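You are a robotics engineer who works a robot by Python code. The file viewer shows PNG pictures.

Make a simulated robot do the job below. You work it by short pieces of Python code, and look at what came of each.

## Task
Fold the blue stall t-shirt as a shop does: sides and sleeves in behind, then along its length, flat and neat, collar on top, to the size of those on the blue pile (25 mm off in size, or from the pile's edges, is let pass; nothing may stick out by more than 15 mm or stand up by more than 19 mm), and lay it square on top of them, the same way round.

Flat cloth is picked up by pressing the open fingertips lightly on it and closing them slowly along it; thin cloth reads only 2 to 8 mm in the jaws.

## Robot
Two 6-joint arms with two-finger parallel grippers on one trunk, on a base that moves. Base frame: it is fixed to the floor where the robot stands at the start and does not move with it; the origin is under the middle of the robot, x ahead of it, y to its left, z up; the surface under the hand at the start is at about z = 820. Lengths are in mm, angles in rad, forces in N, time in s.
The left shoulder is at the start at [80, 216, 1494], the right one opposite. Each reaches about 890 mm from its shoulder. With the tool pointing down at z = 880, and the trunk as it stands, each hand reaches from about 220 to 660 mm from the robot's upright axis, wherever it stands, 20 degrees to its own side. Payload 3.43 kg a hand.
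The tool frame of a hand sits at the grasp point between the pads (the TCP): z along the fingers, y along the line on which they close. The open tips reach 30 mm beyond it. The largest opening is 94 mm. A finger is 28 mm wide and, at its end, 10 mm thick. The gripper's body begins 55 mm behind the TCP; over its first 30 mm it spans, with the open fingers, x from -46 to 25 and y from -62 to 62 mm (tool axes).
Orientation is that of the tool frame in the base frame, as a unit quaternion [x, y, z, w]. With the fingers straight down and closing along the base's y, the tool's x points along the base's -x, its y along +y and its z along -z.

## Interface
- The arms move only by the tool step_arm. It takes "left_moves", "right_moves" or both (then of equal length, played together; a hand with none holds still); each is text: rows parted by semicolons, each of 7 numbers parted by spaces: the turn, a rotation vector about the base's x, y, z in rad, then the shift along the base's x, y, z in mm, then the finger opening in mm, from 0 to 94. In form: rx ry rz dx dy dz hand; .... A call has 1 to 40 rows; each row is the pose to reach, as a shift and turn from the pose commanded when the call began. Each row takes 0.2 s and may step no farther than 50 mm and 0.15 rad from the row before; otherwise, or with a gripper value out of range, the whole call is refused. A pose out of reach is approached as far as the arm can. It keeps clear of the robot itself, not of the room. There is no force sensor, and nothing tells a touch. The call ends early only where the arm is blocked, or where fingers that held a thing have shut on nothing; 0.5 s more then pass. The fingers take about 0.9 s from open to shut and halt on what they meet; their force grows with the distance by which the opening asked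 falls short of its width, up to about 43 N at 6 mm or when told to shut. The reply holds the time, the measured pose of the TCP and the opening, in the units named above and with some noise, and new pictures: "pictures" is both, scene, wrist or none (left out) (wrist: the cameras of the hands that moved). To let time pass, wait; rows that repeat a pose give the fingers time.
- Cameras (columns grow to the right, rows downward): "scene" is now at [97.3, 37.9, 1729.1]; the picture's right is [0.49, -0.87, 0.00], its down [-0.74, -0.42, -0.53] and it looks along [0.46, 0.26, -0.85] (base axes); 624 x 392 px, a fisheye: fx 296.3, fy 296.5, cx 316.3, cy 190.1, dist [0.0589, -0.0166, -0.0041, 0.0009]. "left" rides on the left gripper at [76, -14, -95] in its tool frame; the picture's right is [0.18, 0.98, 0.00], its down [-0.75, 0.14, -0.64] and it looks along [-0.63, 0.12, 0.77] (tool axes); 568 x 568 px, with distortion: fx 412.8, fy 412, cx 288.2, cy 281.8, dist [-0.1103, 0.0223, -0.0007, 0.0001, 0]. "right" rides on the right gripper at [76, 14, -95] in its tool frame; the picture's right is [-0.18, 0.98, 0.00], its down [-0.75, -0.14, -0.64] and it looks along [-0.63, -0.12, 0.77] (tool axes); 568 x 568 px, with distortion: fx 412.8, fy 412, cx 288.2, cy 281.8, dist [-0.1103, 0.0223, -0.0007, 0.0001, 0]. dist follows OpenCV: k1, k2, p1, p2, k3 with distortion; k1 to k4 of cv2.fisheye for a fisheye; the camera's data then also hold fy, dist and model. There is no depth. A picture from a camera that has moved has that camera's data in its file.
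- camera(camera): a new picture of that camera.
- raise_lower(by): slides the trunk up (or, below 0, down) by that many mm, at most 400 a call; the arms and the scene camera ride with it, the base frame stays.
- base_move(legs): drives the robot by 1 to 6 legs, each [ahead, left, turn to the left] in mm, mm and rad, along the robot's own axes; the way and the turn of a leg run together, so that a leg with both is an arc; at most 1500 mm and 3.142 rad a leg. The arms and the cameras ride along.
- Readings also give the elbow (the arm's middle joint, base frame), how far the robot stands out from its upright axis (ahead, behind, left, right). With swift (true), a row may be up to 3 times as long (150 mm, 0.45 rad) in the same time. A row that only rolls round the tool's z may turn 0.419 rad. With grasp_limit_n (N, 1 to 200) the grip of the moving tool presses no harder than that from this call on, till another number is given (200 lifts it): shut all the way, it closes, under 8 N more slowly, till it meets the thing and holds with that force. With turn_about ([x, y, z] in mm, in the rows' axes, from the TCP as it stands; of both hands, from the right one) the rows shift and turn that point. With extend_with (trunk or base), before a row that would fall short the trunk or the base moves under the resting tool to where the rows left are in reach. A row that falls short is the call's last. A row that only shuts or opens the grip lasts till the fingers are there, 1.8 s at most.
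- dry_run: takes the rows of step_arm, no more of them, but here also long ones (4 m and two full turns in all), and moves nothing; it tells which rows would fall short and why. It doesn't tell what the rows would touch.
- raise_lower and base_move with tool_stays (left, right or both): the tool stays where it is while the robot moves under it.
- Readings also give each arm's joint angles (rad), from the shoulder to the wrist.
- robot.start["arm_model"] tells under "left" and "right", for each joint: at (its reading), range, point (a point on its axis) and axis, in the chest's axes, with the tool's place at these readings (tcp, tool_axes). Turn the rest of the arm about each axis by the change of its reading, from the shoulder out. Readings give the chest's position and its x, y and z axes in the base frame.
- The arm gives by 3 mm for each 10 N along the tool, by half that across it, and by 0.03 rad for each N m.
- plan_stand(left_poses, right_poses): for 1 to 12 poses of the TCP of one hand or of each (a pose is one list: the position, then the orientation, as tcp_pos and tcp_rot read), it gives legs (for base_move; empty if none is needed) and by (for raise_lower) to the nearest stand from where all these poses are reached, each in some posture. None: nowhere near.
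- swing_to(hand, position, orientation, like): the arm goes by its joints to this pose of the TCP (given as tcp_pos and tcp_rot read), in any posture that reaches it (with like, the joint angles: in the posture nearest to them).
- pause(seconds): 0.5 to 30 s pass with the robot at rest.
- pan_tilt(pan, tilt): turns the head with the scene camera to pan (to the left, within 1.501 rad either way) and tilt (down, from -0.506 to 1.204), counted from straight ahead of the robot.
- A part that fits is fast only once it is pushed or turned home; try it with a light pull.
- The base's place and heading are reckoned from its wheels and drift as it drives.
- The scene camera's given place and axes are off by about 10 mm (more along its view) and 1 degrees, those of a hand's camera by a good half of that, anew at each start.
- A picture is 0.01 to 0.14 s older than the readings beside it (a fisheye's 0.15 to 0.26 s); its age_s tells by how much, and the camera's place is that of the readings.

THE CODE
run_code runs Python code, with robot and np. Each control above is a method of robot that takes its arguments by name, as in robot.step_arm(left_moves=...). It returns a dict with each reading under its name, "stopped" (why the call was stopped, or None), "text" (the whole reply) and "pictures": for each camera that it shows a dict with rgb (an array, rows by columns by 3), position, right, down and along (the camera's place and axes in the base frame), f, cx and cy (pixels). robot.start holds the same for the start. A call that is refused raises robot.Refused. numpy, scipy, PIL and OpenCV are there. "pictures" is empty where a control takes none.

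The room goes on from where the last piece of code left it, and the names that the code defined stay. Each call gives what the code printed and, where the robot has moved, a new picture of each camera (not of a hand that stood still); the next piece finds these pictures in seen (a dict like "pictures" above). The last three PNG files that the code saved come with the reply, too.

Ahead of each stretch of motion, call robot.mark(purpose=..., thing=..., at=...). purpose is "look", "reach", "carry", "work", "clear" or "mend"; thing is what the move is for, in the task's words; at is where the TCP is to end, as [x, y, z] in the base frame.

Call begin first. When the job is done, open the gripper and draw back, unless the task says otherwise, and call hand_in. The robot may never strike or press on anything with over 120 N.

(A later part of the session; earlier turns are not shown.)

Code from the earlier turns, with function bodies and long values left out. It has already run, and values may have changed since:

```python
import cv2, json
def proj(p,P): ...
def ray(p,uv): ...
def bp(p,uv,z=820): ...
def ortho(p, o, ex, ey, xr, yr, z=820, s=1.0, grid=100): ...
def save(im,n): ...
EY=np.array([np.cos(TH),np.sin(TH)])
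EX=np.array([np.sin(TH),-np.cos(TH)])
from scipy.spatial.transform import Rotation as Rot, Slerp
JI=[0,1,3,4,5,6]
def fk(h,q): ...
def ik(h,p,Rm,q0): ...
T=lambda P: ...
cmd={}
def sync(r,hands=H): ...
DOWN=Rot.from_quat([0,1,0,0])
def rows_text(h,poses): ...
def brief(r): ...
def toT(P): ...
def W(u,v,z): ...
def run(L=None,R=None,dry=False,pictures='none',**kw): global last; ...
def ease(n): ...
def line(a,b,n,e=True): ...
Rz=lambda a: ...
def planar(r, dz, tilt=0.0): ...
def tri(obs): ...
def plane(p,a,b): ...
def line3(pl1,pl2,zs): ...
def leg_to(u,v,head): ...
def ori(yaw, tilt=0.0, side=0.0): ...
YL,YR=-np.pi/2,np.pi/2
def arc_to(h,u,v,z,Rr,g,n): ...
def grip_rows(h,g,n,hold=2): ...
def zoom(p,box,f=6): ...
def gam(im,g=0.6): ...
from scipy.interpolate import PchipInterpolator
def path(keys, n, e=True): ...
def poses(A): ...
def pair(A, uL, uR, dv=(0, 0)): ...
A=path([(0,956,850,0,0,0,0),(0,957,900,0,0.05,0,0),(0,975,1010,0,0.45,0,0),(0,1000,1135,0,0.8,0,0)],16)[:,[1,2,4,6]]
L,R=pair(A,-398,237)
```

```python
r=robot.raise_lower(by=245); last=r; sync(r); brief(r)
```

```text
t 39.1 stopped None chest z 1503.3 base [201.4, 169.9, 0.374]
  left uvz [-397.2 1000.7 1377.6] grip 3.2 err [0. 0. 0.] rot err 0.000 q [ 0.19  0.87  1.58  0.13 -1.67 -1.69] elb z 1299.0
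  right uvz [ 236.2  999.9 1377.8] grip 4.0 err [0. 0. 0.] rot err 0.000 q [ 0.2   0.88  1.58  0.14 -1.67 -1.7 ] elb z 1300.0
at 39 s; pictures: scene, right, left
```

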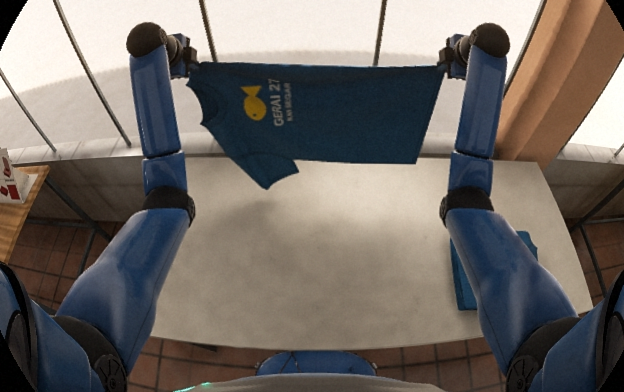

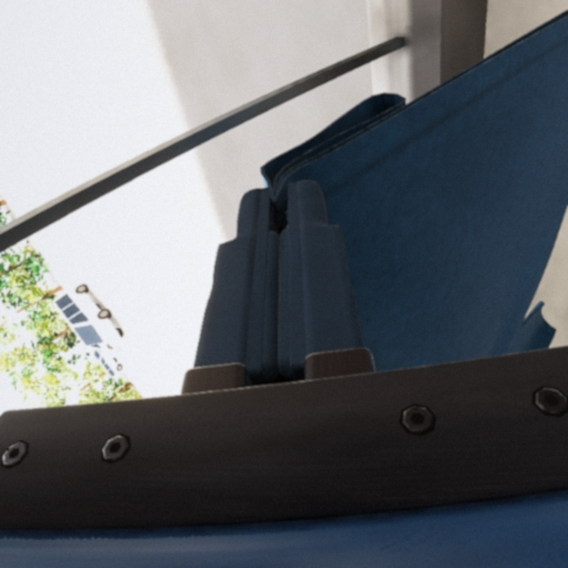

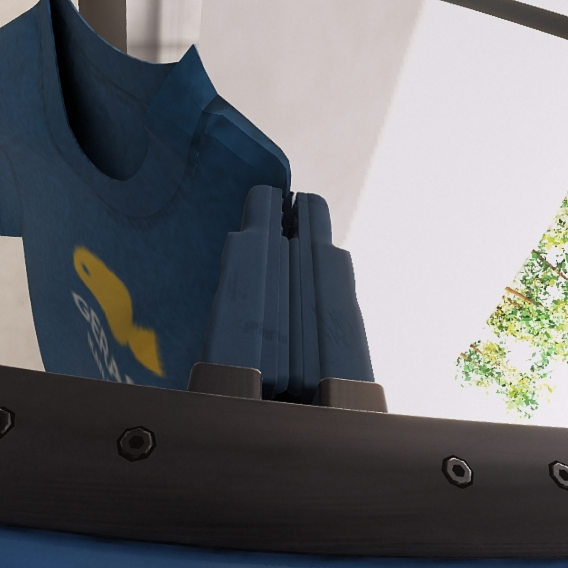

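```python
sc=seen['scene']
save(gam(zoom(sc,(160,40,470,230),5),0.7),'c.png')
def at_v(p,uv,v):
    d=ray(p,[uv])[0]; t=(v-p['position'][:2]@EY)/(d[:2]@EY); X=p['position']+t*d; return np.r_[toT(X),X[2]].round()
for v in (1000,1020,1040): print(v,at_v(sc,(267,189),v),at_v(sc,(416,163),v),at_v(sc,(299,172),v))
for t in (0.6,0.8,1.0,1.2):
  for v,z in [(1000,1378),(960,1290),(850,1200),(720,1080),(600,960),(520,880),(500,860)]:
    q,e=ik('left',np.array([v-250,315,z-1503.]),(Rot.from_rotvec([0,-t,0])*Rz(YL)*DOWN).as_matrix(),np.array([0.19,0.87,1.58,0.13,-1.67,-1.69]))
    print(t,v,z,q.round(2),round(e),fk('left',q)[2][2].round())
```

```text
1000 [-267. 1000.  857.] [ 253. 1000. 1007.] [-143. 1000.  956.]
1020 [-273. 1020.  829.] [ 264. 1020.  984.] [-145. 1020.  932.]
1040 [-278. 1040.  801.] [ 275. 1040.  961.] [-147. 1040.  907.]
0.6 1000 1378 [ 0.18  0.99  1.42  0.1  -1.82 -1.69] 0 [ 398.  273. -167.]
0.6 960 1290 [ 0.19  0.74  1.61  0.11 -1.76 -1.71] 0 [ 347.  267. -241.]
0.6 850 1200 [ 0.24  0.36  1.98  0.14 -1.75 -1.75] 0 [ 236.  254. -326.]
0.6 720 1080 [ 0.35 -0.12  2.16  0.19 -1.47 -1.88] 0 [  72.  213. -364.]
0.6 600 960 [ 0.57 -0.48  2.05  0.35 -1.08 -2.23] 0 [ -33.  143. -339.]
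0.6 520 880 [ 0.93 -0.58  1.85  0.58 -0.96 -2.76] 0 [ -21.   81. -323.]
0.6 500 860 [ 1.07 -0.58  1.78  0.64 -0.98 -2.95] 0 [  -1.   68. -323.]
0.8 1000 1378 [ 0.19  0.88  1.58  0.13 -1.66 -1.69] 0 [ 376.  272. -204.]
0.8 960 1290 [ 0.2   0.63  1.73  0.15 -1.57 -1.71] 0 [ 319.  265. -270.]
0.8 850 1200 [ 0.26  0.24  2.05  0.19 -1.51 -1.77] 0 [ 199.  247. -342.]
0.8 720 1080 [ 0.39 -0.23  2.17  0.3  -1.2  -1.96] 0 [  37.  198. -361.]
0.8 600 960 [ 0.68 -0.54  2.    0.62 -0.89 -2.5 ] 0 [ -40.  119. -330.]
0.8 520 880 [ 1.02 -0.59  1.79  0.83 -0.91 -3.  ] 16 [ -10.   69. -321.]
0.8 500 860 [ 1.02 -0.6   1.75  0.81 -0.88 -3.  ] 33 [ -11.   68. -320.]
1.0 1000 1378 [ 0.2   0.76  1.69  0.17 -1.46 -1.7 ] 0 [ 352.  270. -236.]
1.0 960 1290 [ 0.21  0.52  1.81  0.18 -1.35 -1.73] 0 [ 288.  261. -295.]
1.0 850 1200 [ 0.28  0.14  2.08  0.25 -1.24 -1.8 ] 0 [ 162.  239. -354.]
1.0 720 1080 [ 0.43 -0.32  2.14  0.45 -0.92 -2.1 ] 0 [   9.  183. -356.]
1.0 600 960 [ 0.79 -0.56  1.91  0.99 -0.8  -2.88] 0 [ -34.  100. -326.]
1.0 520 880 [ 0.89 -0.61  1.77  0.99 -0.76 -3.  ] 54 [ -32.   78. -318.]
1.0 500 860 [ 0.87 -0.62  1.73  0.98 -0.69 -3.  ] 71 [ -38.   78. -316.]
1.2 1000 1378 [ 0.2   0.66  1.76  0.2  -1.23 -1.71] 0 [ 325.  267. -264.]
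1.2 960 1290 [ 0.22  0.43  1.84  0.23 -1.09 -1.76] 0 [ 258.  256. -315.]
1.2 850 1200 [ 0.29  0.04  2.07  0.34 -0.95 -1.88] 0 [ 130.  231. -360.]
1.2 720 1080 [ 0.46 -0.37  2.07  0.73 -0.67 -2.36] 0 [  -7.  172. -351.]
1.2 600 960 [ 0.75 -0.57  1.88  1.19 -0.71 -3.  ] 30 [ -40.  104. -325.]
1.2 520 880 [ 0.7  -0.64  1.77  1.15 -0.54 -3.  ] 94 [ -63.   96. -313.]
1.2 500 860 [ 0.47 -0.68  1.72  1.23 -0.27 -3.  ] 109 [ -99.  126. -304.]
at 39 s; pictures: c.png
```

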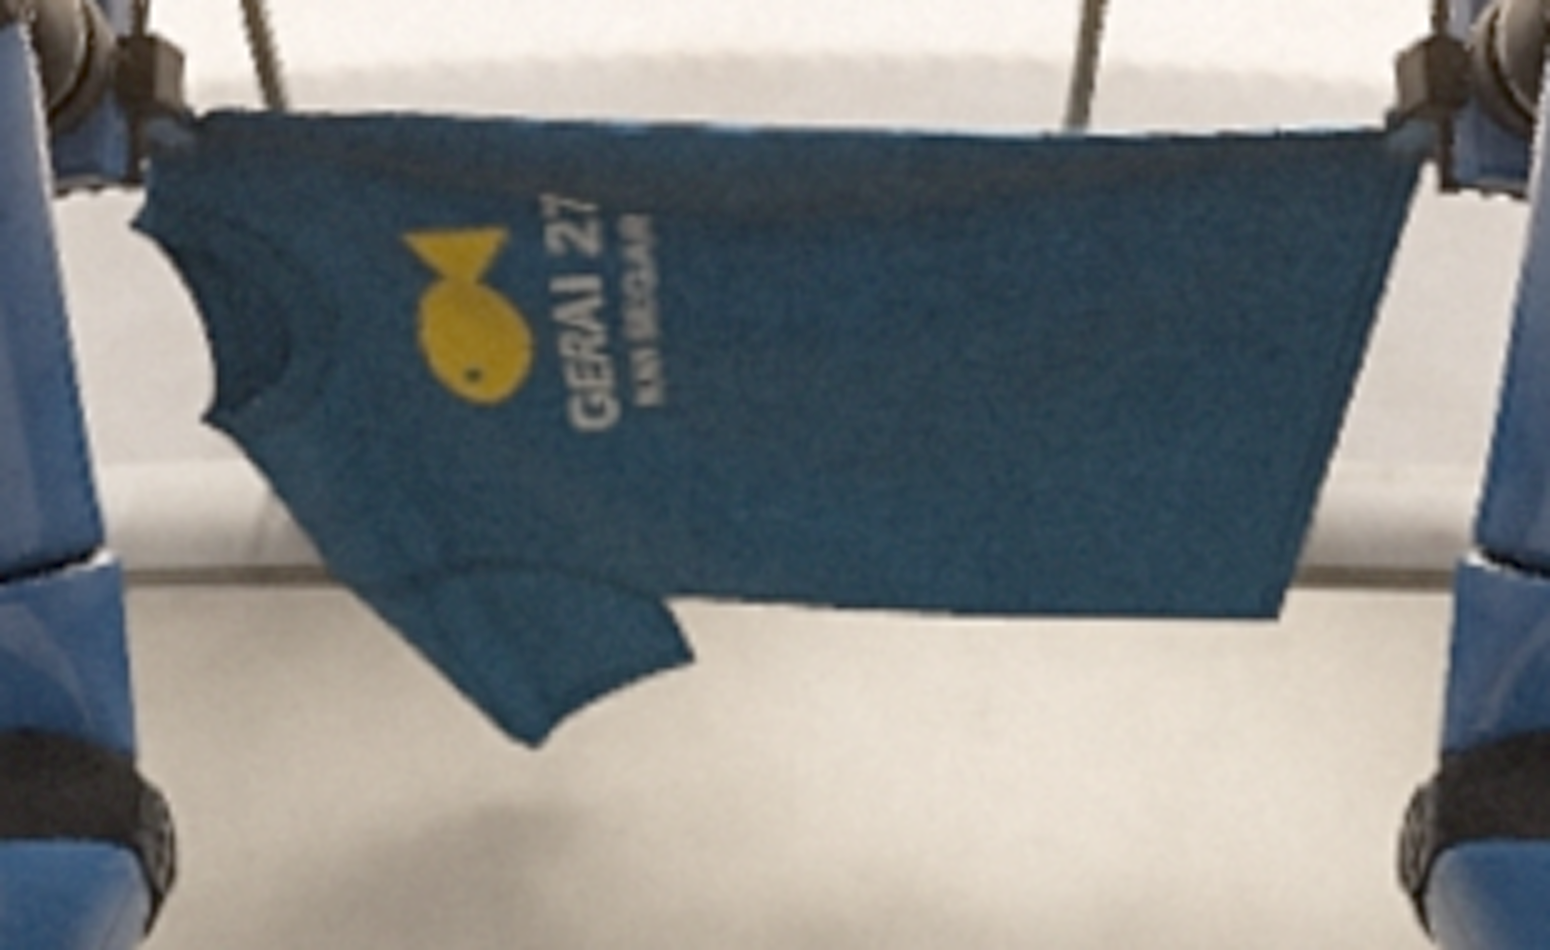

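```python
keys=[(1000,1378,.8),(1060,1373,.8),(1048,1350,.8),(1000,1322,.8),(930,1270,.8),(830,1185,.78),(700,1055,.68),(590,942,.52),(528,882,.42),(503,862,.38)]
A=path([(0,v,z,0,t,0,0) for v,z,t in keys],36)[:,[1,2,4,6]]
L,R=pair(A,-398,237)
d=run(L,R,dry=True)
q,e=ik('left',np.array([503-250,315,862-1503.]),(Rot.from_rotvec([0,-.38,0])*Rz(YL)*DOWN).as_matrix(),np.array([0.19,0.87,1.58,0.13,-1.67,-1.69])); print(q,fk('left',q)[2][2])
if 'short' not in d['text']:
    robot.mark(purpose="work",thing="blue t-shirt",at=L[-1][0].tolist())
    r=run(L,R)
    save(ortho(robot.camera(camera='scene')['pictures']['scene'],(0,0),EX,EY,(-600,500),(400,1200),s=1.4),'o0.png')
```

```text
left hand would fall short: row 25, 26, 27, 28, 29, 30, 31, 32, 33, 34, 35, 36 (row 25: the arm would meet the robot's body; short by 17.0 mm and 0.017 rad; no clear posture reaches the last pose from here; it does with the base 100.0 mm ahead and 0.0 to the left; it does with the tool turned by [-0.192, 0.489, 0.0] rad about the base axes; with extend_with the robot looks for a place from which the rows are in reach)
right hand would fall short: row 25, 26, 27, 28, 29, 30, 31, 32, 33, 34, 35, 36 (row 25: the arm would meet the robot's body; short by 24.0 mm and 0.017 rad; no clear posture reaches the last pose from here; it does with the base 100.0 mm ahead and 0.0 to the left; it does with the tool turned by [0.192, -0.489, 0.0] rad about the base axes; with extend_with the robot looks for a place from which the rows are in reach)
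[ 0.79688315 -0.54596698  1.8416244   0.31152533 -1.04542374 -2.4908519 ] [ -29.66982568  103.59288213 -328.73175603]
at 40 s; pictures: scene
```

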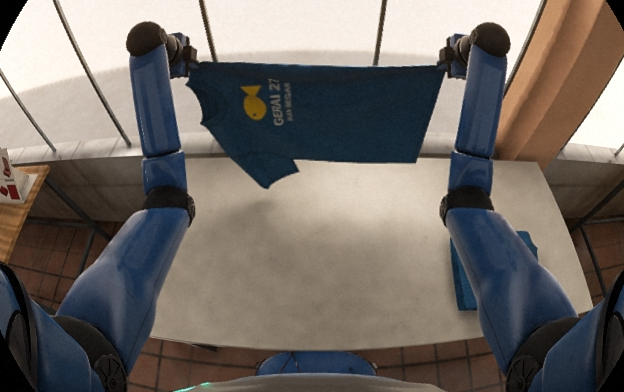

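```python
def tip_pose(u,v,z,yaw,tilt,side,g):
    # u is where the fingertips are; v,z as for the TCP
    R=ori(yaw,tilt,side); d=R.apply([0,0,1]); 
    return (W(u-25*(d[:2]@EX),v,z),R,g)
keys=[(1000,1378,.8,0),(1060,1373,.8,0),(1048,1350,.8,0),(1000,1322,.8,0),(930,1270,.8,0),(830,1185,.75,0.05),(700,1055,.6,0.22),(590,942,.45,0.3),(528,884,.38,0.31),(503,864,.35,0.31)]
A=path([(0,v,z,0,t,s,0) for v,z,t,s in keys],36)
L=[tip_pose(-398,a[1],a[2],YL,a[4],-a[5],0) for a in A]; R=[tip_pose(237,a[1],a[2],YR,a[4],a[5],0) for a in A]
d=run(L,R,dry=True)
if 'short' not in d['text']:
    robot.mark(purpose="work",thing="blue t-shirt",at=L[-1][0].tolist())
    r=run(L,R)
    save(ortho(robot.camera(camera='scene')['pictures']['scene'],(0,0),EX,EY,(-600,500),(400,1200),s=1.4),'o0.png')
```

```text
right hand would fall short: row 34, 35, 36 (row 34: the arm would meet the robot's body; short by 8.0 mm and 0.0 rad; no clear posture reaches the last pose from here; it does with the base 100.0 mm ahead and 0.0 to the left; it does with the tool turned by [-0.122, -0.227, -0.017] rad about the base axes; with extend_with the robot looks for a place from which the rows are in reach)
at 40 s; pictures: scene
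```

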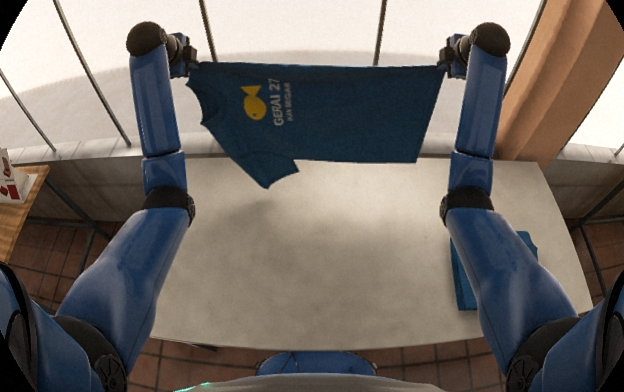

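```python
keys=[(1000,1378,.8,0),(1060,1373,.8,0),(1048,1350,.8,0),(1000,1322,.8,0),(930,1270,.8,0),(830,1185,.75,0.05),(700,1055,.6,0.22),(590,942,.45,0.33),(528,884,.38,0.37),(503,864,.35,0.38)]
A=path([(0,v,z,0,t,s,0) for v,z,t,s in keys],36)
L=[tip_pose(-398,a[1],a[2],YL,a[4],-a[5],0) for a in A]; R=[tip_pose(237,a[1],a[2],YR,a[4],a[5],0) for a in A]
def lowest(P):
    p,Rr,g=P; return min((p+Rr.apply([x,y*(g/2+k),30]))[2] for x in(-13,13) for y in(-1,1) for k in (2,12))
print(lowest(L[-1]),lowest(R[-1]))
d=run(L,R,dry=True)
if 'short' not in d['text']:
    robot.mark(purpose="work",thing="blue t-shirt",at=L[-1][0].tolist())
    r=run(L,R)
    save(ortho(robot.camera(camera='scene')['pictures']['scene'],(0,0),EX,EY,(-600,500),(400,1200),s=1.4),'o0.png')
```

```text
829.1847363902865 829.1847363902865
every row is in reach
t 48.0 stopped None chest z 1503.4 base [201.4, 169.9, 0.374]
  left uvz [-388.7  502.1  865.8] grip 3.2 err [-0.9 -0.3  1.8] rot err 0.008 q [ 0.12 -0.62  1.84 -0.45 -0.88 -1.4 ] elb z 1187.0
  right uvz [227.8 502.  864.7] grip 4.0 err [-0.9 -0.4  0.7] rot err 0.006 q [ 0.18 -0.61  1.84 -0.42 -0.86 -1.46] elb z 1186.0
at 48 s; pictures: scene, right, left, o0.png
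```

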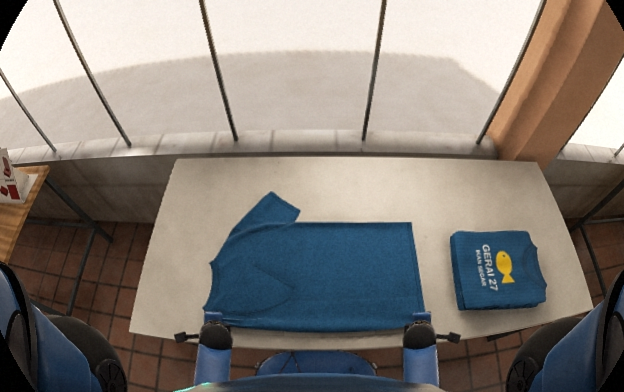

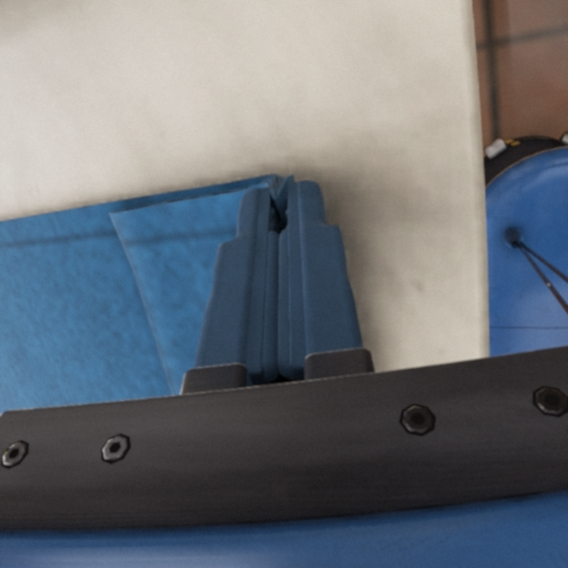

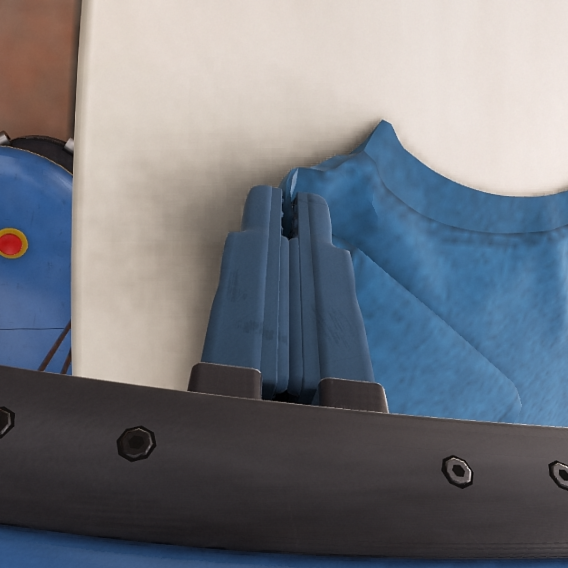

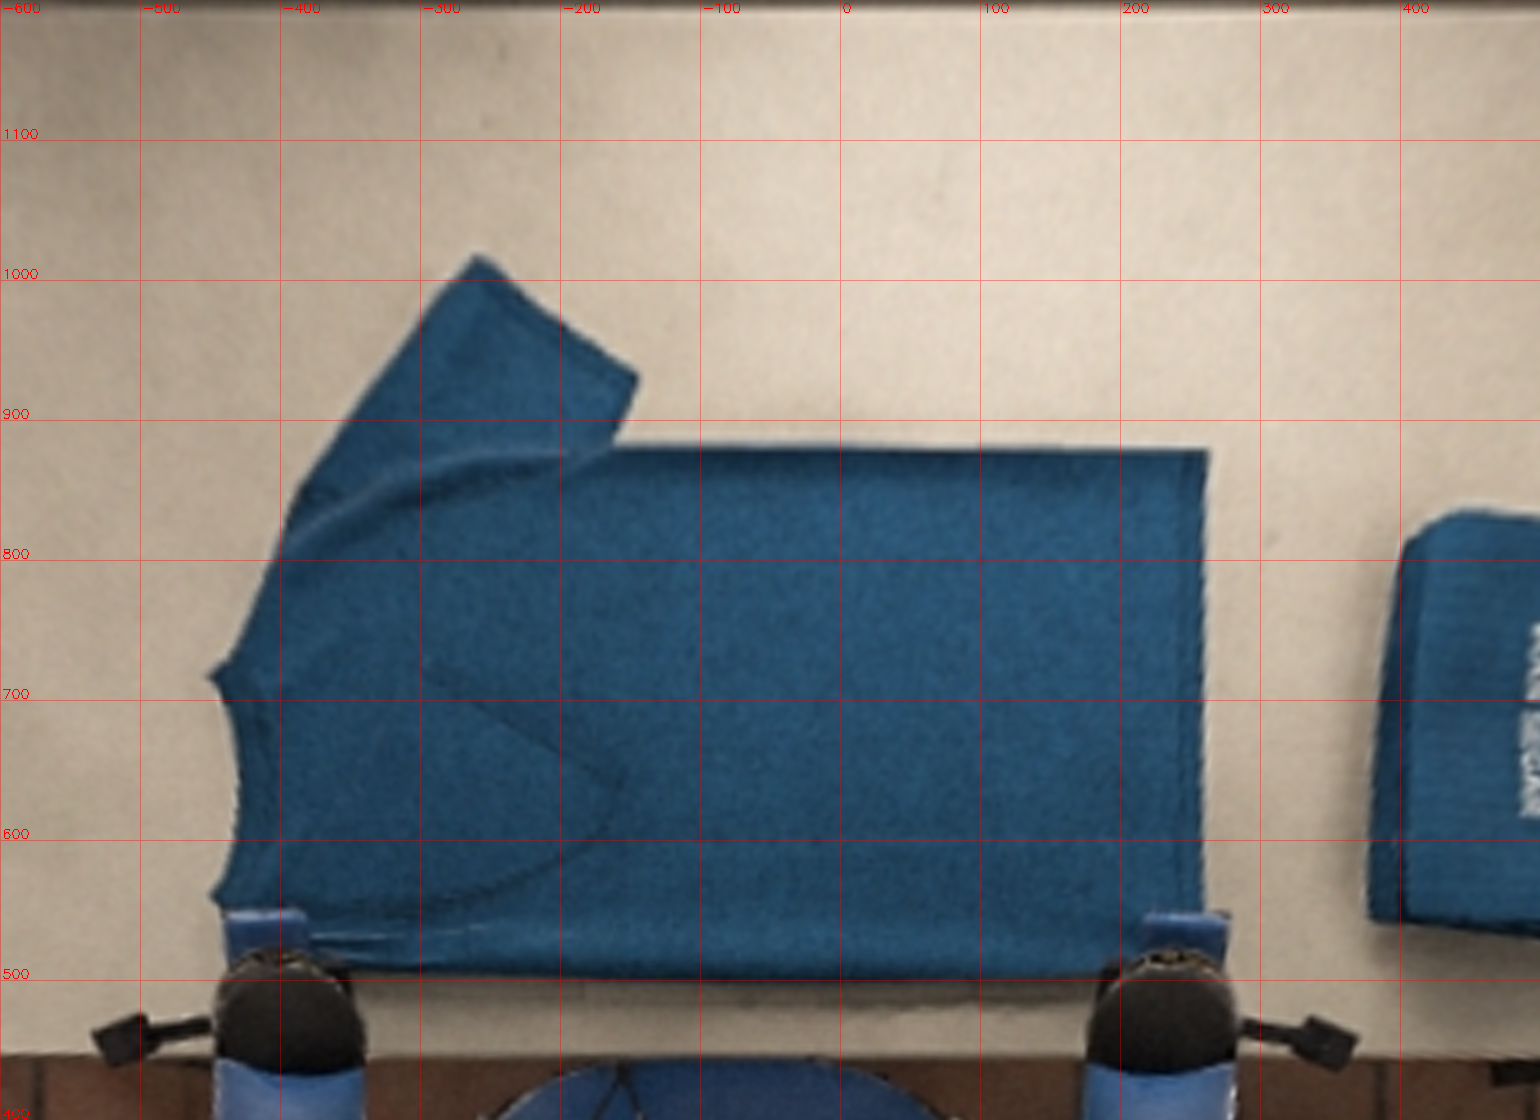

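```python
def release_rows(h,g,up,n=3):
    p,Rr,_=cmd[h]; d=Rr.apply([0,0,1])
    out=[(p,Rr,12.),(p+[0,0,2],Rr,g*0.7),(p+[0,0,4],Rr,g),(p+[0,0,6],Rr,g)]
    for i in range(n): out.append((p+[0,0,6]+(np.array([0,0,1.])*0.6-d*0.4)*up*((i+1)/n)**1.3,Rr,g))
    return out
L=release_rows('left',32,45); R=release_rows('right',32,45)
L+=line(L[-1],(W(-400,650,1010),ori(YL,0.1,-0.1),40),7); R+=line(R[-1],(W(237,650,1010),ori(YR,0.1,0.1),40),7)
d=run(L,R,dry=True)
if 'short' not in d['text']:
    robot.mark(purpose="clear",thing="blue t-shirt",at=L[-1][0].tolist())
    r=run(L,R)
    save(ortho(robot.camera(camera='scene')['pictures']['scene'],(0,0),EX,EY,(-600,500),(400,1200),s=1.4),'o0.png')
```

```text
every row is in reach
t 52.9 stopped None chest z 1503.4 base [201.4, 169.9, 0.374]
  left uvz [-400.9  648.6 1011.6] grip 40.1 err [-1.6  0.3  1.6] rot err 0.008 q [ 0.27 -0.11  2.03 -0.07 -1.8  -1.86] elb z 1139.0
  right uvz [ 236.9  649.2 1011.7] grip 40.9 err [-0.8 -0.2  1.7] rot err 0.005 q [ 0.27 -0.1   2.03 -0.07 -1.8  -1.86] elb z 1139.0
at 53 s; pictures: scene, right, left, o0.png
```

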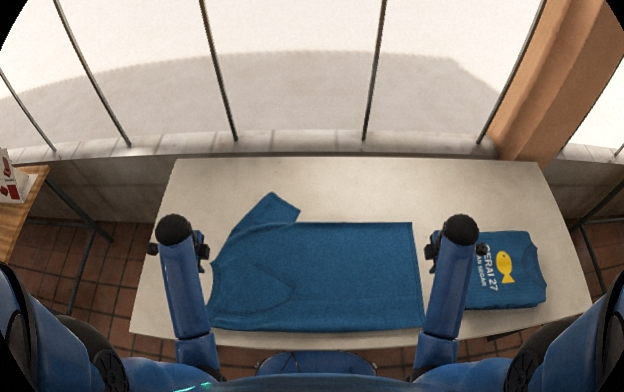

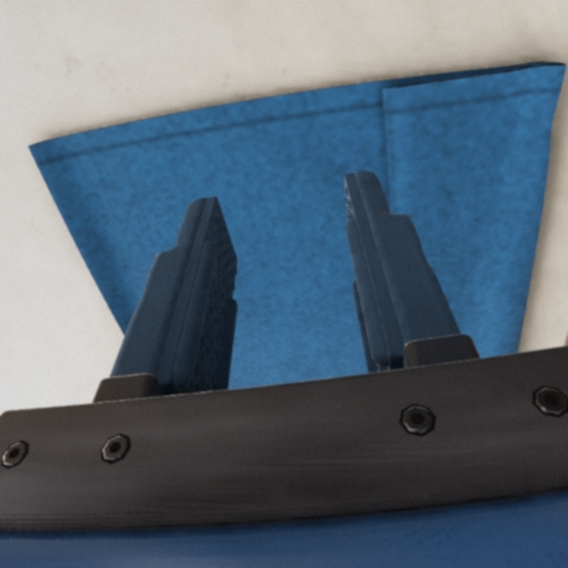

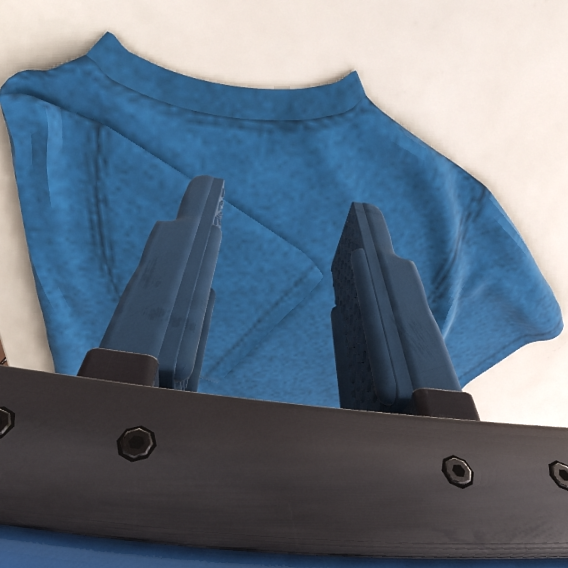

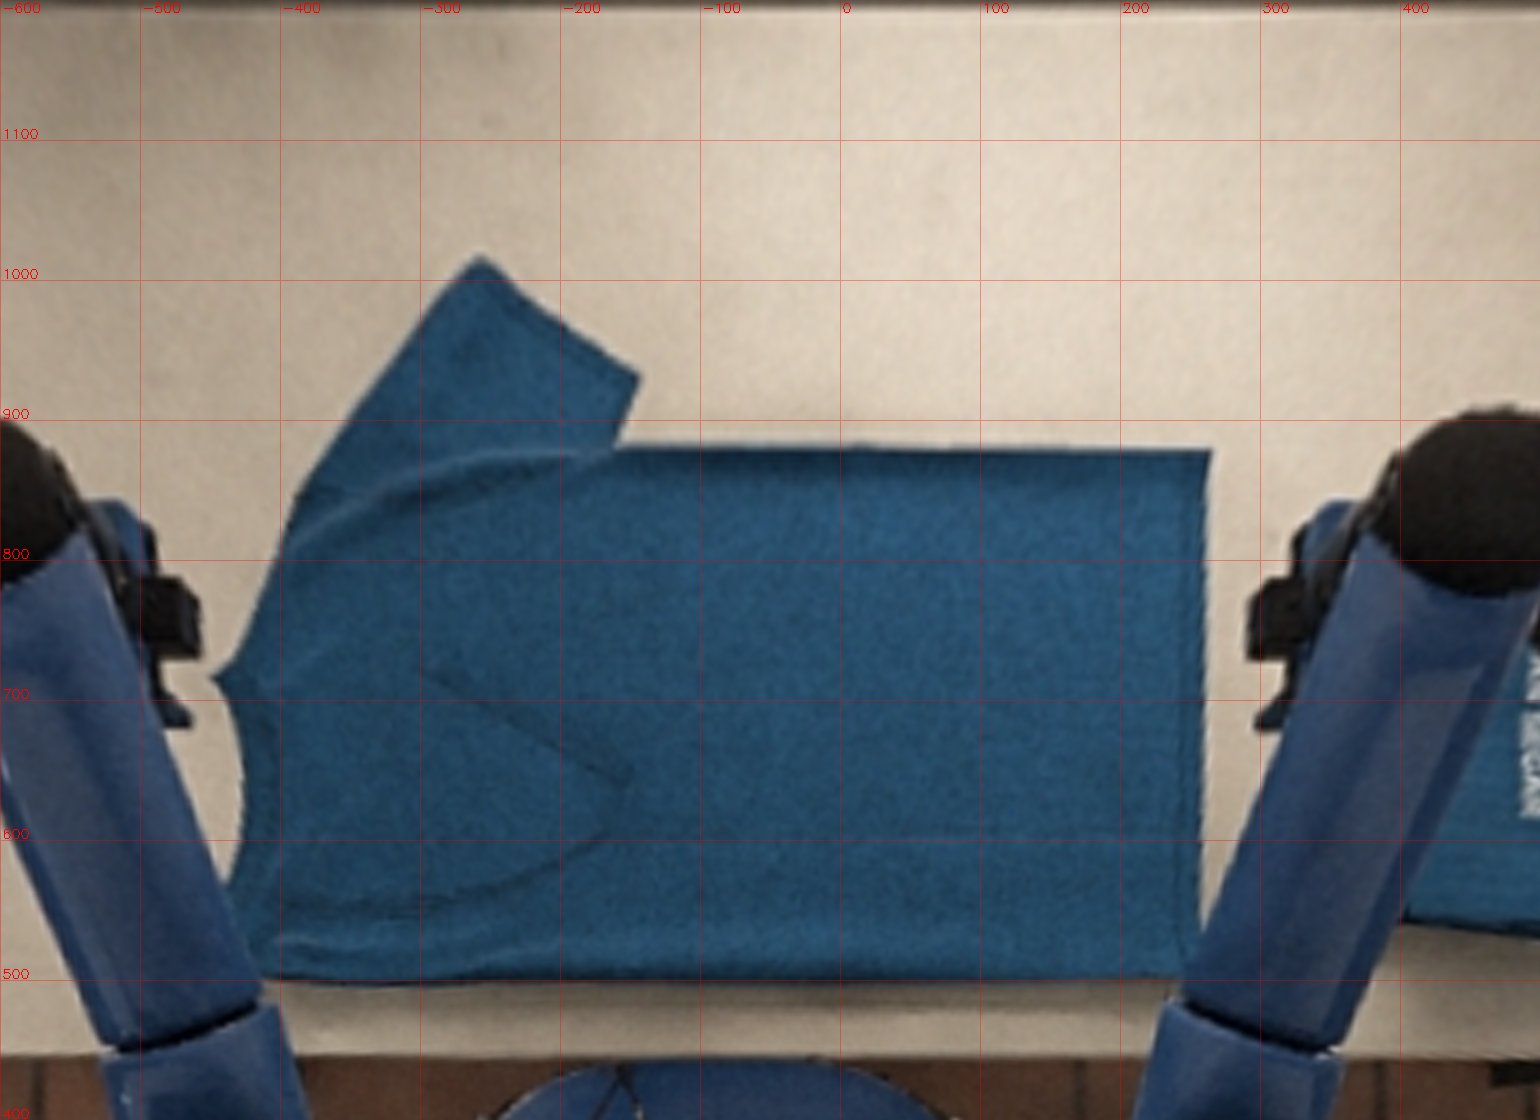

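```python
l4,r4=seen['left'],seen['right']; sc4=seen['scene']
save(ortho(l4,(0,0),EX,EY,(-500,-50),(450,1050),s=2,grid=50,z=824),'o1.png')
save(ortho(r4,(0,0),EX,EY,(-100,350),(450,1050),s=2,grid=50,z=824),'o2.png')
save(gam(cv2.resize(l4['rgb'][:400],None,fx=3,fy=3,interpolation=cv2.INTER_CUBIC),0.8),'c.png')
```

```text
at 53 s; pictures: o1.png, o2.png, c.png
```

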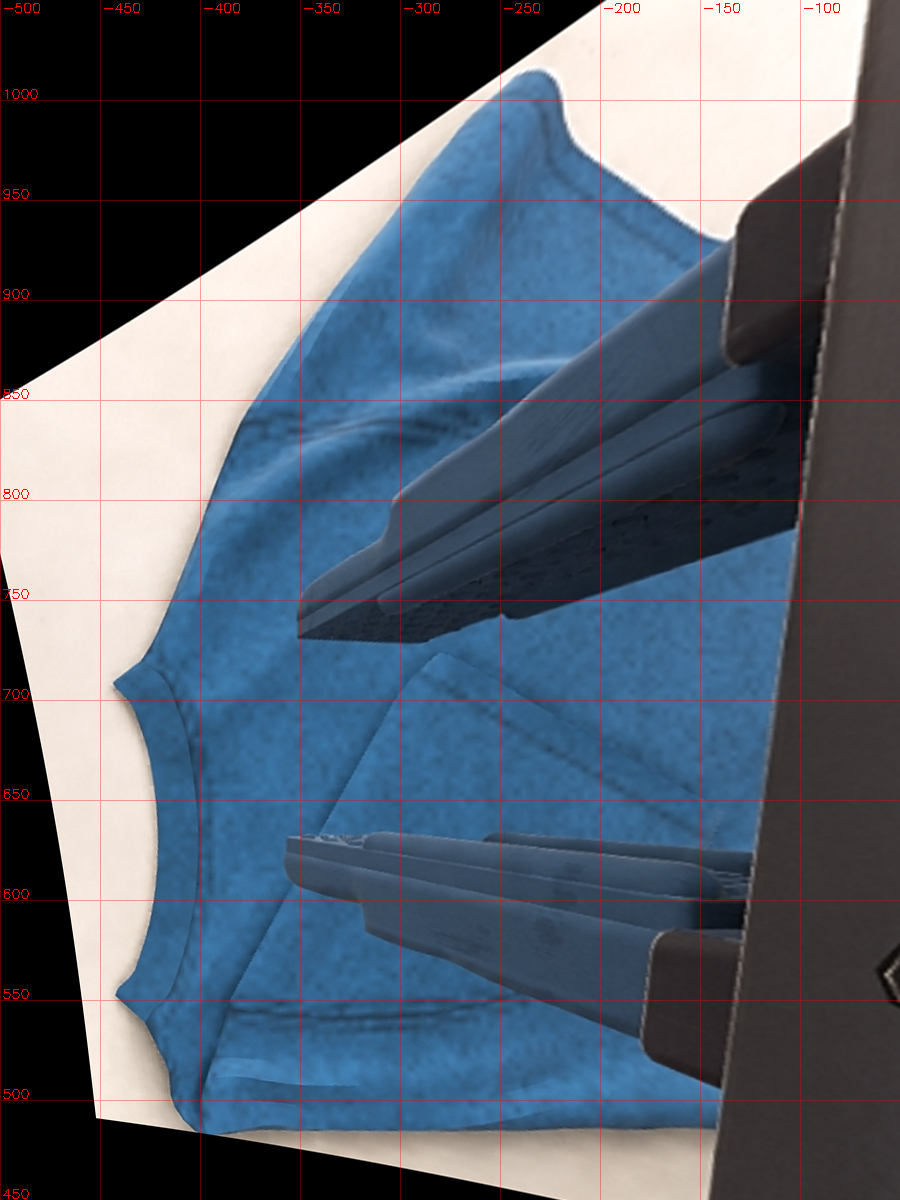

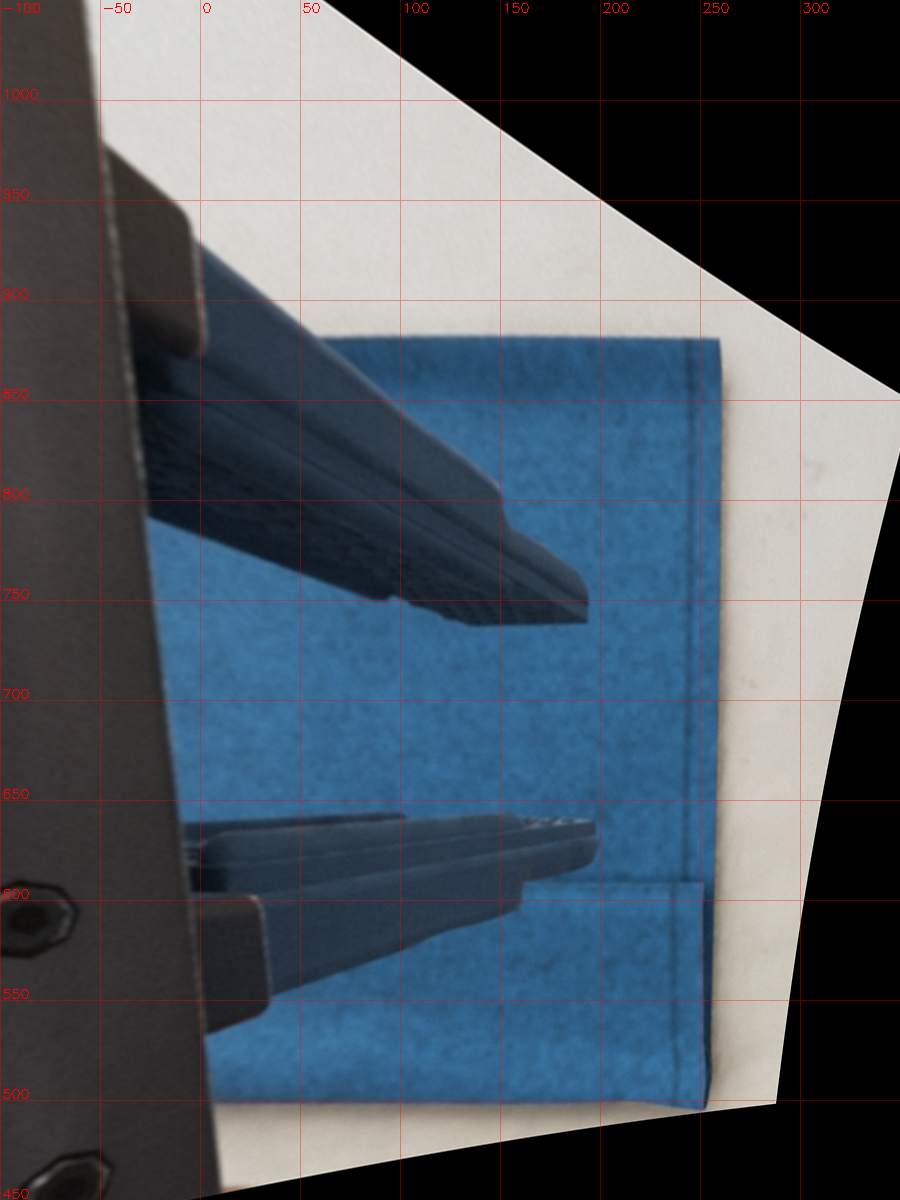

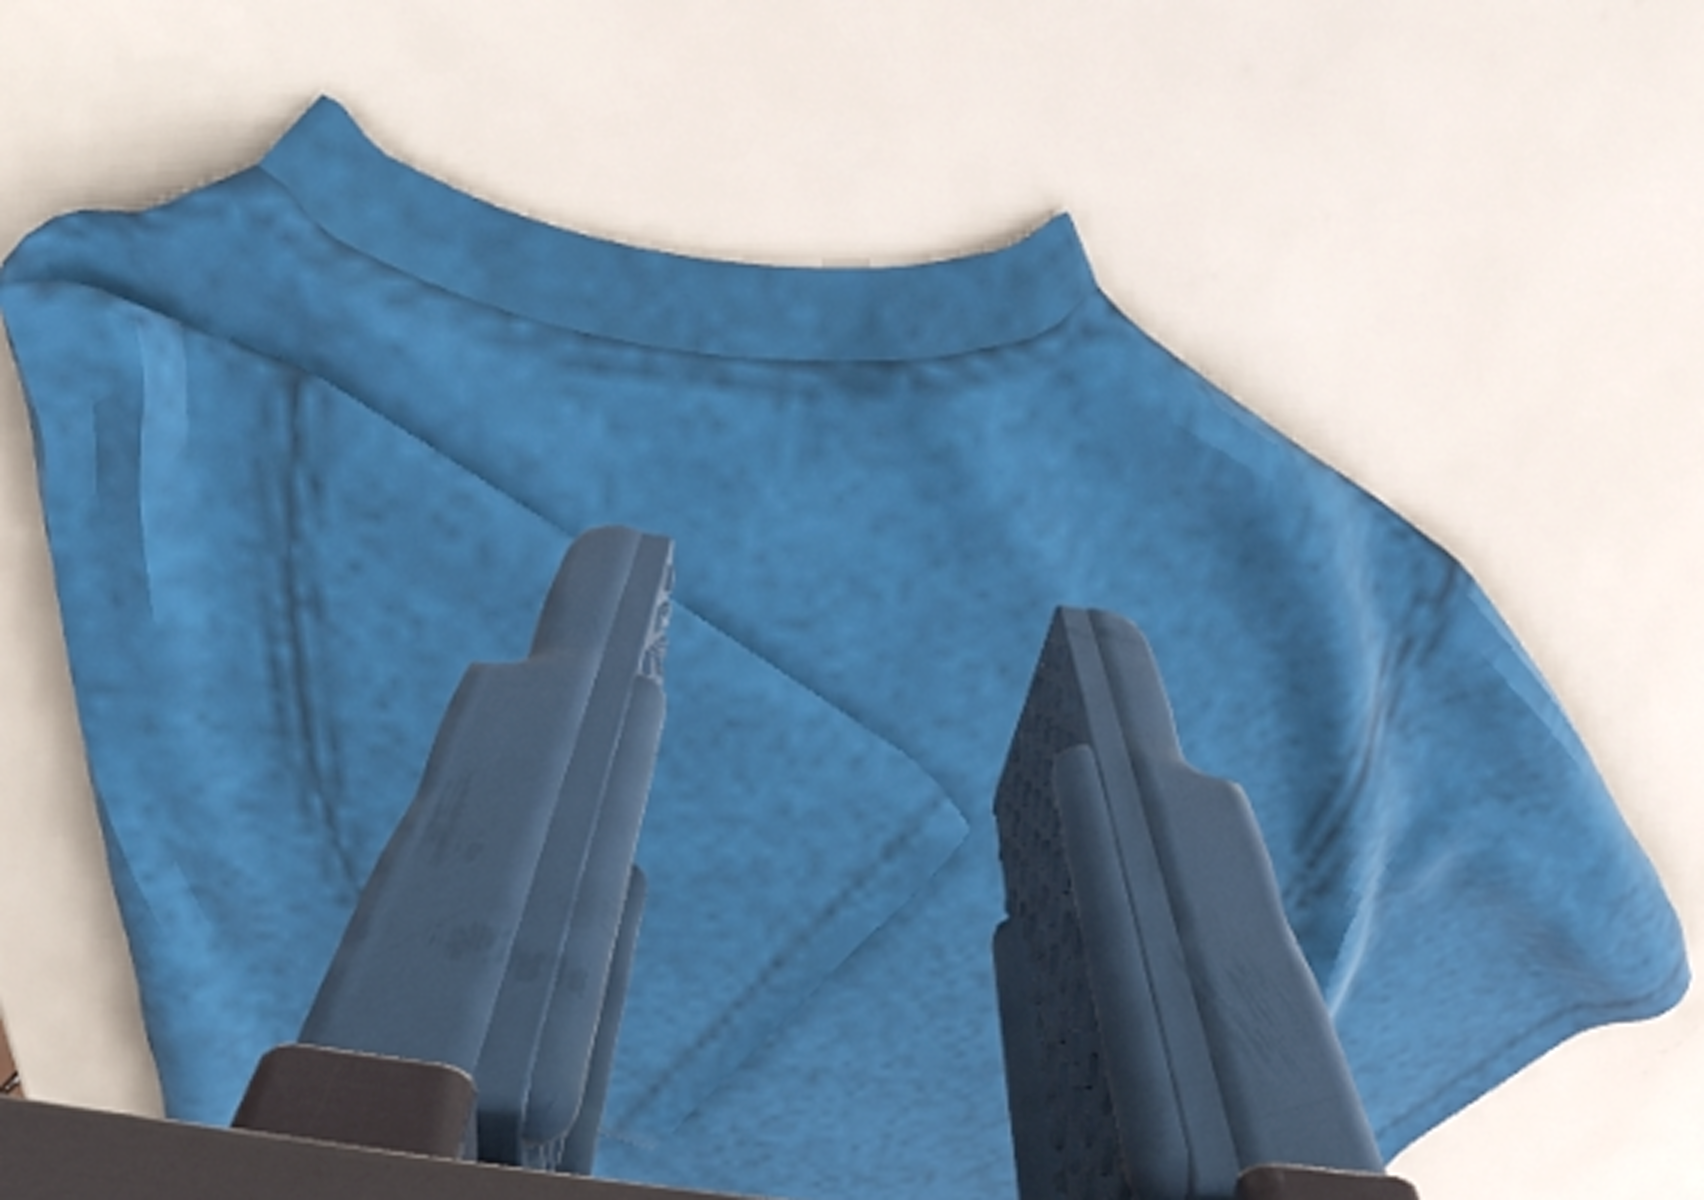

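```python
def chest_frame(r,z=None):
    c=np.array(r['chest position'],float); 
    if z is not None: c[2]=z
    return c,np.array(r['chest axes']).T
def check(h,P,c,Rc,q0=None,show=3):
    q=np.array(last[h+'_joint angles'])[JI] if q0 is None else q0
    for i,(p,Rr,g) in enumerate(P):
        q,e=ik(h,Rc.T@(p-c),Rc.T@Rr.as_matrix(),q)
        if e>1 or i%show==0 or i==len(P)-1: print(h,i,q.round(2),'err',round(e),'elbow',(fk(h,q)[2][2]+[0,0,c[2]]).round())
    return q
def tips(u,v,z,yaw,tilt,side,g):
    R=ori(yaw,tilt,side); return (W(u,v,z)-R.apply([0,0,30]),R,g)
def fold2(u0,u1,v0,v1,hgt,z1,yaw,tmax,tend,n=24):
    out=[]
    for t in ease(n):
        ph=np.pi*t
        tl=np.interp(t,[0,0.12,0.45,0.75,1],[0,0.25,tmax,tmax,tend])
        out.append(tips(u0+(u1-u0)*t,v0+(v1-v0)*(1-np.cos(ph))/2,820+(z1-820)*t+hgt*np.sin(ph),yaw,tl,0,0))
    return out
c,Rc=chest_frame(last,1265)
check('left',[tips(-265,968,820,YL,0,0,0)]+fold2(-265,-268,952,595,145,850,YL,1.0,0.9),c,Rc)
check('right',[tips(238,850,820,YR,0,0,0)]+fold2(238,236,834,716,45,847,YR,0.9,0.9),c,Rc)
```

```text
left 0 [-0.05  0.98  0.59  0.   -1.57 -1.52] err 0 elbow [ 400.  199. 1093.]
left 3 [-0.06  0.72  1.2  -0.01 -1.75 -1.51] err 0 elbow [ 345.  200. 1016.]
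left 6 [-0.07  0.52  1.67 -0.03 -1.77 -1.51] err 0 elbow [291. 201. 969.]
left 9 [-0.09  0.25  2.14 -0.06 -1.64 -1.51] err 0 elbow [204. 204. 923.]
left 12 [-0.13 -0.09  2.48 -0.12 -1.39 -1.48] err 0 elbow [ 83. 215. 901.]
left 14 [-0.18 -0.27  2.57 -0.16 -1.31 -1.43] err 17 elbow [ 21. 226. 906.]
left 15 [-0.22 -0.37  2.57 -0.21 -1.19 -1.38] err 30 elbow [-16. 237. 914.]
left 16 [-0.26 -0.49  2.57 -0.27 -1.08 -1.31] err 36 elbow [-53. 251. 928.]
left 17 [-0.3  -0.59  2.57 -0.33 -0.99 -1.23] err 36 elbow [-84. 266. 944.]
left 18 [-0.34 -0.66  2.57 -0.37 -0.95 -1.17] err 33 elbow [-103.  280.  957.]
left 19 [-0.36 -0.72  2.57 -0.4  -0.92 -1.12] err 27 elbow [-117.  291.  968.]
left 20 [-0.38 -0.76  2.57 -0.41 -0.92 -1.09] err 19 elbow [-126.  298.  976.]
left 21 [-0.39 -0.78  2.57 -0.4  -0.92 -1.08] err 10 elbow [-132.  302.  982.]
left 22 [-0.38 -0.79  2.57 -0.38 -0.92 -1.09] err 2 elbow [-136.  302.  985.]
left 24 [-0.38 -0.8   2.52 -0.38 -0.89 -1.08] err 0 elbow [-137.  301.  985.]
right 0 [ 0.2   0.55  1.39 -0.   -1.94 -1.77] err 0 elbow [ 297. -260.  976.]
right 3 [ 0.22  0.41  1.66  0.04 -1.9  -1.78] err 0 elbow [ 253. -255.  947.]
right 6 [ 0.26  0.26  1.89  0.1  -1.76 -1.79] err 0 elbow [ 204. -248.  924.]
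right 9 [ 0.31  0.05  2.11  0.2  -1.5  -1.83] err 0 elbow [ 133. -233.  905.]
right 12 [ 0.38 -0.14  2.22  0.32 -1.24 -1.92] err 0 elbow [  67. -211.  901.]
right 15 [ 0.42 -0.21  2.29  0.35 -1.24 -1.96] err 0 elbow [  43. -199.  903.]
right 18 [ 0.46 -0.28  2.31  0.38 -1.21 -2.01] err 0 elbow [  23. -188.  906.]
right 21 [ 0.47 -0.31  2.3   0.4  -1.17 -2.04] err 0 elbow [  12. -181.  909.]
right 24 [ 0.48 -0.33  2.28  0.41 -1.14 -2.06] err 0 elbow [   8. -179.  910.]
at 53 s; pictures: none, as the robot has not moved
```

```python
L=arc_to('left',-265,966,1132,ori(YL),38,10); R=arc_to('right',238,850,1125,ori(YR,0.22),38,10)
d=run(L,R,dry=True)
if 'short' not in d['text']:
    robot.mark(purpose="reach",thing="far sleeve and side of the blue t-shirt",at=W(-265,966,850).tolist())
    r=run(L,R)
    r=robot.raise_lower(by=-232); last=r; sync(r); brief(r)
    l3=robot.camera(camera='left')['pictures']['left']; r3=robot.camera(camera='right')['pictures']['right']
    save(np.hstack([ortho(l3,(0,0),EX,EY,(-370,-120),(830,1080),s=3,grid=25,z=824),ortho(r3,(0,0),EX,EY,(80,330),(730,980),s=3,grid=25,z=824)]),'o1.png')
```

```text
every row is in reach
t 55.6 stopped None chest z 1503.4 base [201.4, 169.9, 0.374]
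  left uvz [-265.8  964.6 1133.4] grip 37.1 err [-1.6  0.2  1.4] rot err 0.001 q [-0.05  0.94  0.8   0.   -1.74 -1.52] elb z 1321.0
  right uvz [ 238.1  849.5 1126.4] grip 38.0 err [-0.4 -0.3  1.4] rot err 0.006 q [ 0.22  0.46  1.65  0.05 -1.89 -1.77] elb z 1195.0
t 59.0 stopped None chest z 1272.0 base [201.4, 169.9, 0.374]
  left uvz [-265.5  964.5  902. ] grip 37.1 err [0. 0. 0.] rot err 0.000 q [-0.05  0.94  0.8   0.   -1.74 -1.52] elb z 1089.0
  right uvz [238.6 849.7 894.3] grip 38.0 err [0. 0. 0.] rot err 0.000 q [ 0.22  0.46  1.65  0.05 -1.89 -1.77] elb z 964.0
at 59 s; pictures: scene, right, left, o1.png
```

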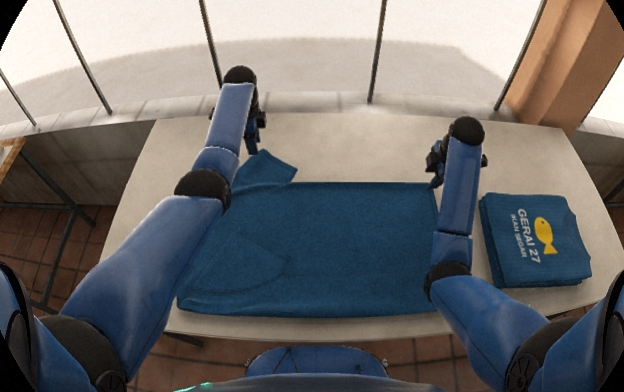

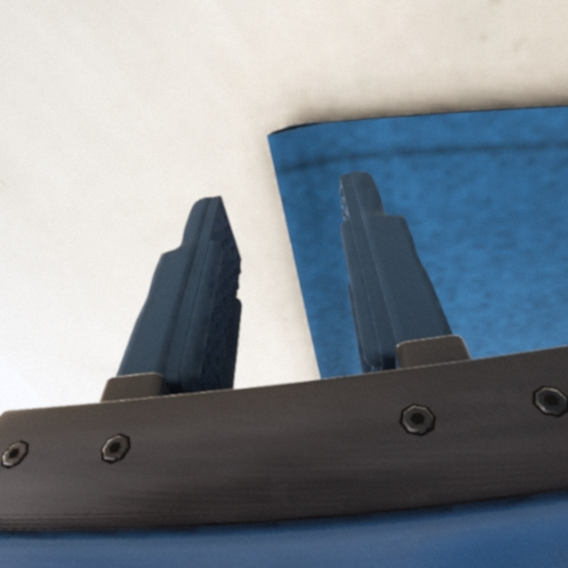

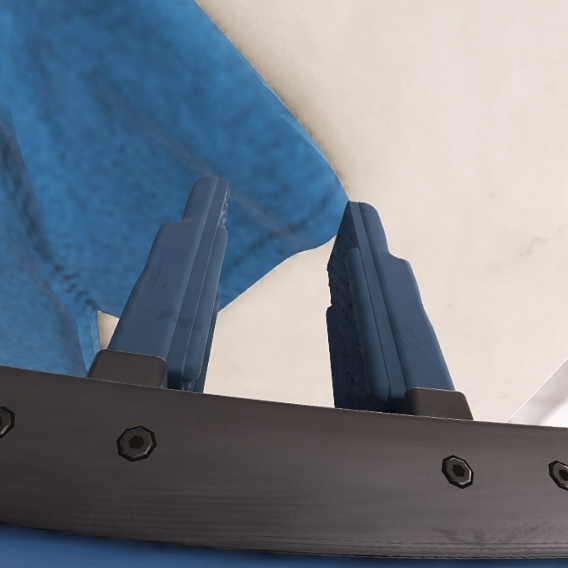

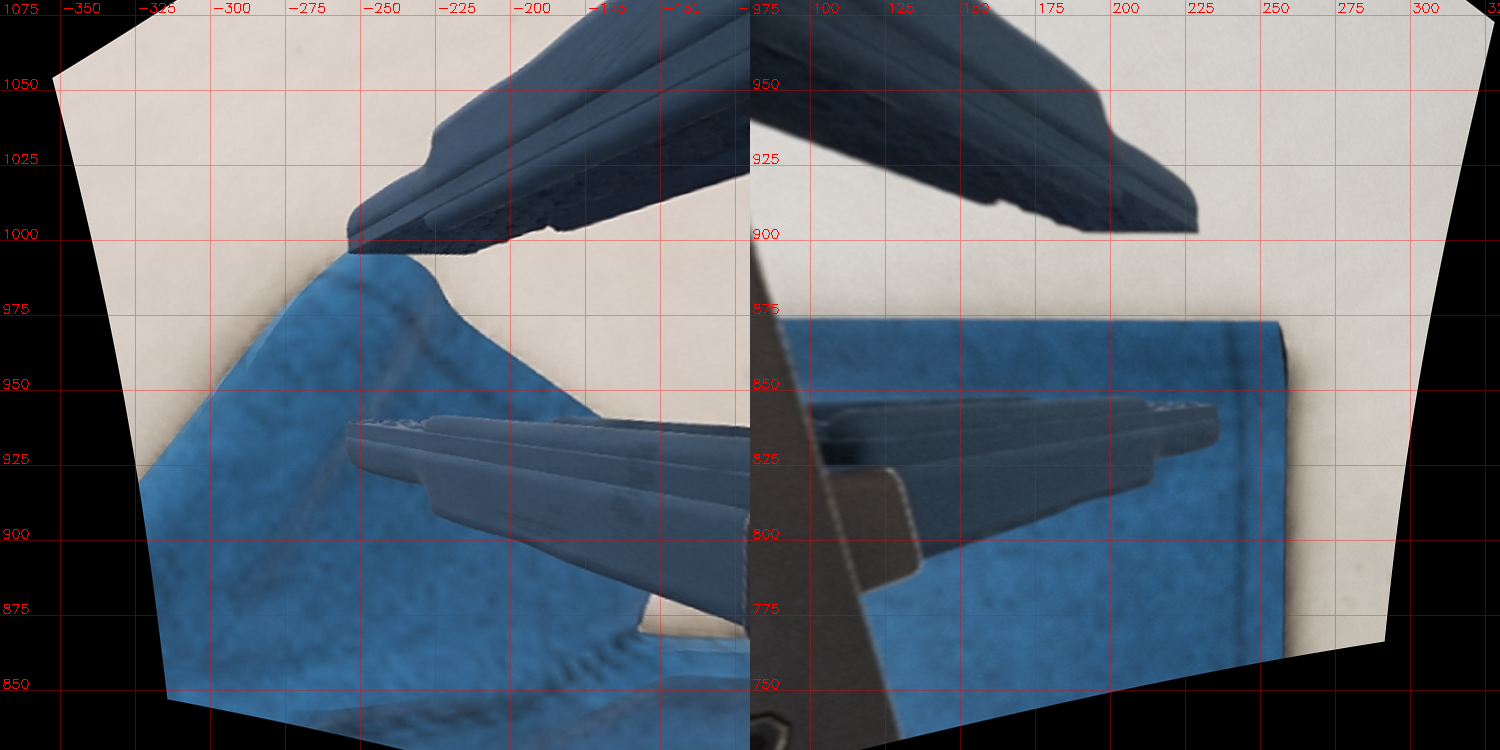

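```python
L=line(cmd['left'],(W(-263,958,850),ori(YL),38),7); R=line(cmd['right'],(W(240,842,850),ori(YR),38),7)
def pinch_rows(P,shift,n=9,hold=1):
    p,Rr,g=P; out=[]
    for i in range(n+2):
        a=min(1,(i+1)/n); b=np.clip((i+1-1.2)/n,0,1)
        out.append((p+shift*b,Rr,g*(1-a)))
    return out+[out[-1]]*hold
d=run(L,R,dry=True)
if 'short' not in d['text']:
    r=run(L,R)
```

```text
every row is in reach
t 60.7 stopped None chest z 1272.1 base [201.4, 170.0, 0.374]
  left uvz [-263.5  958.6  852.8] grip 37.1 err [0.4 0.7 2.8] rot err 0.007 q [-0.06  0.91  0.7   0.   -1.61 -1.51] elb z 1080.0
  right uvz [239.7 842.1 852.6] grip 37.8 err [-0.   0.3  2.6] rot err 0.006 q [ 0.21  0.52  1.41 -0.   -1.94 -1.78] elb z 977.0
at 61 s; pictures: scene, right, left
```

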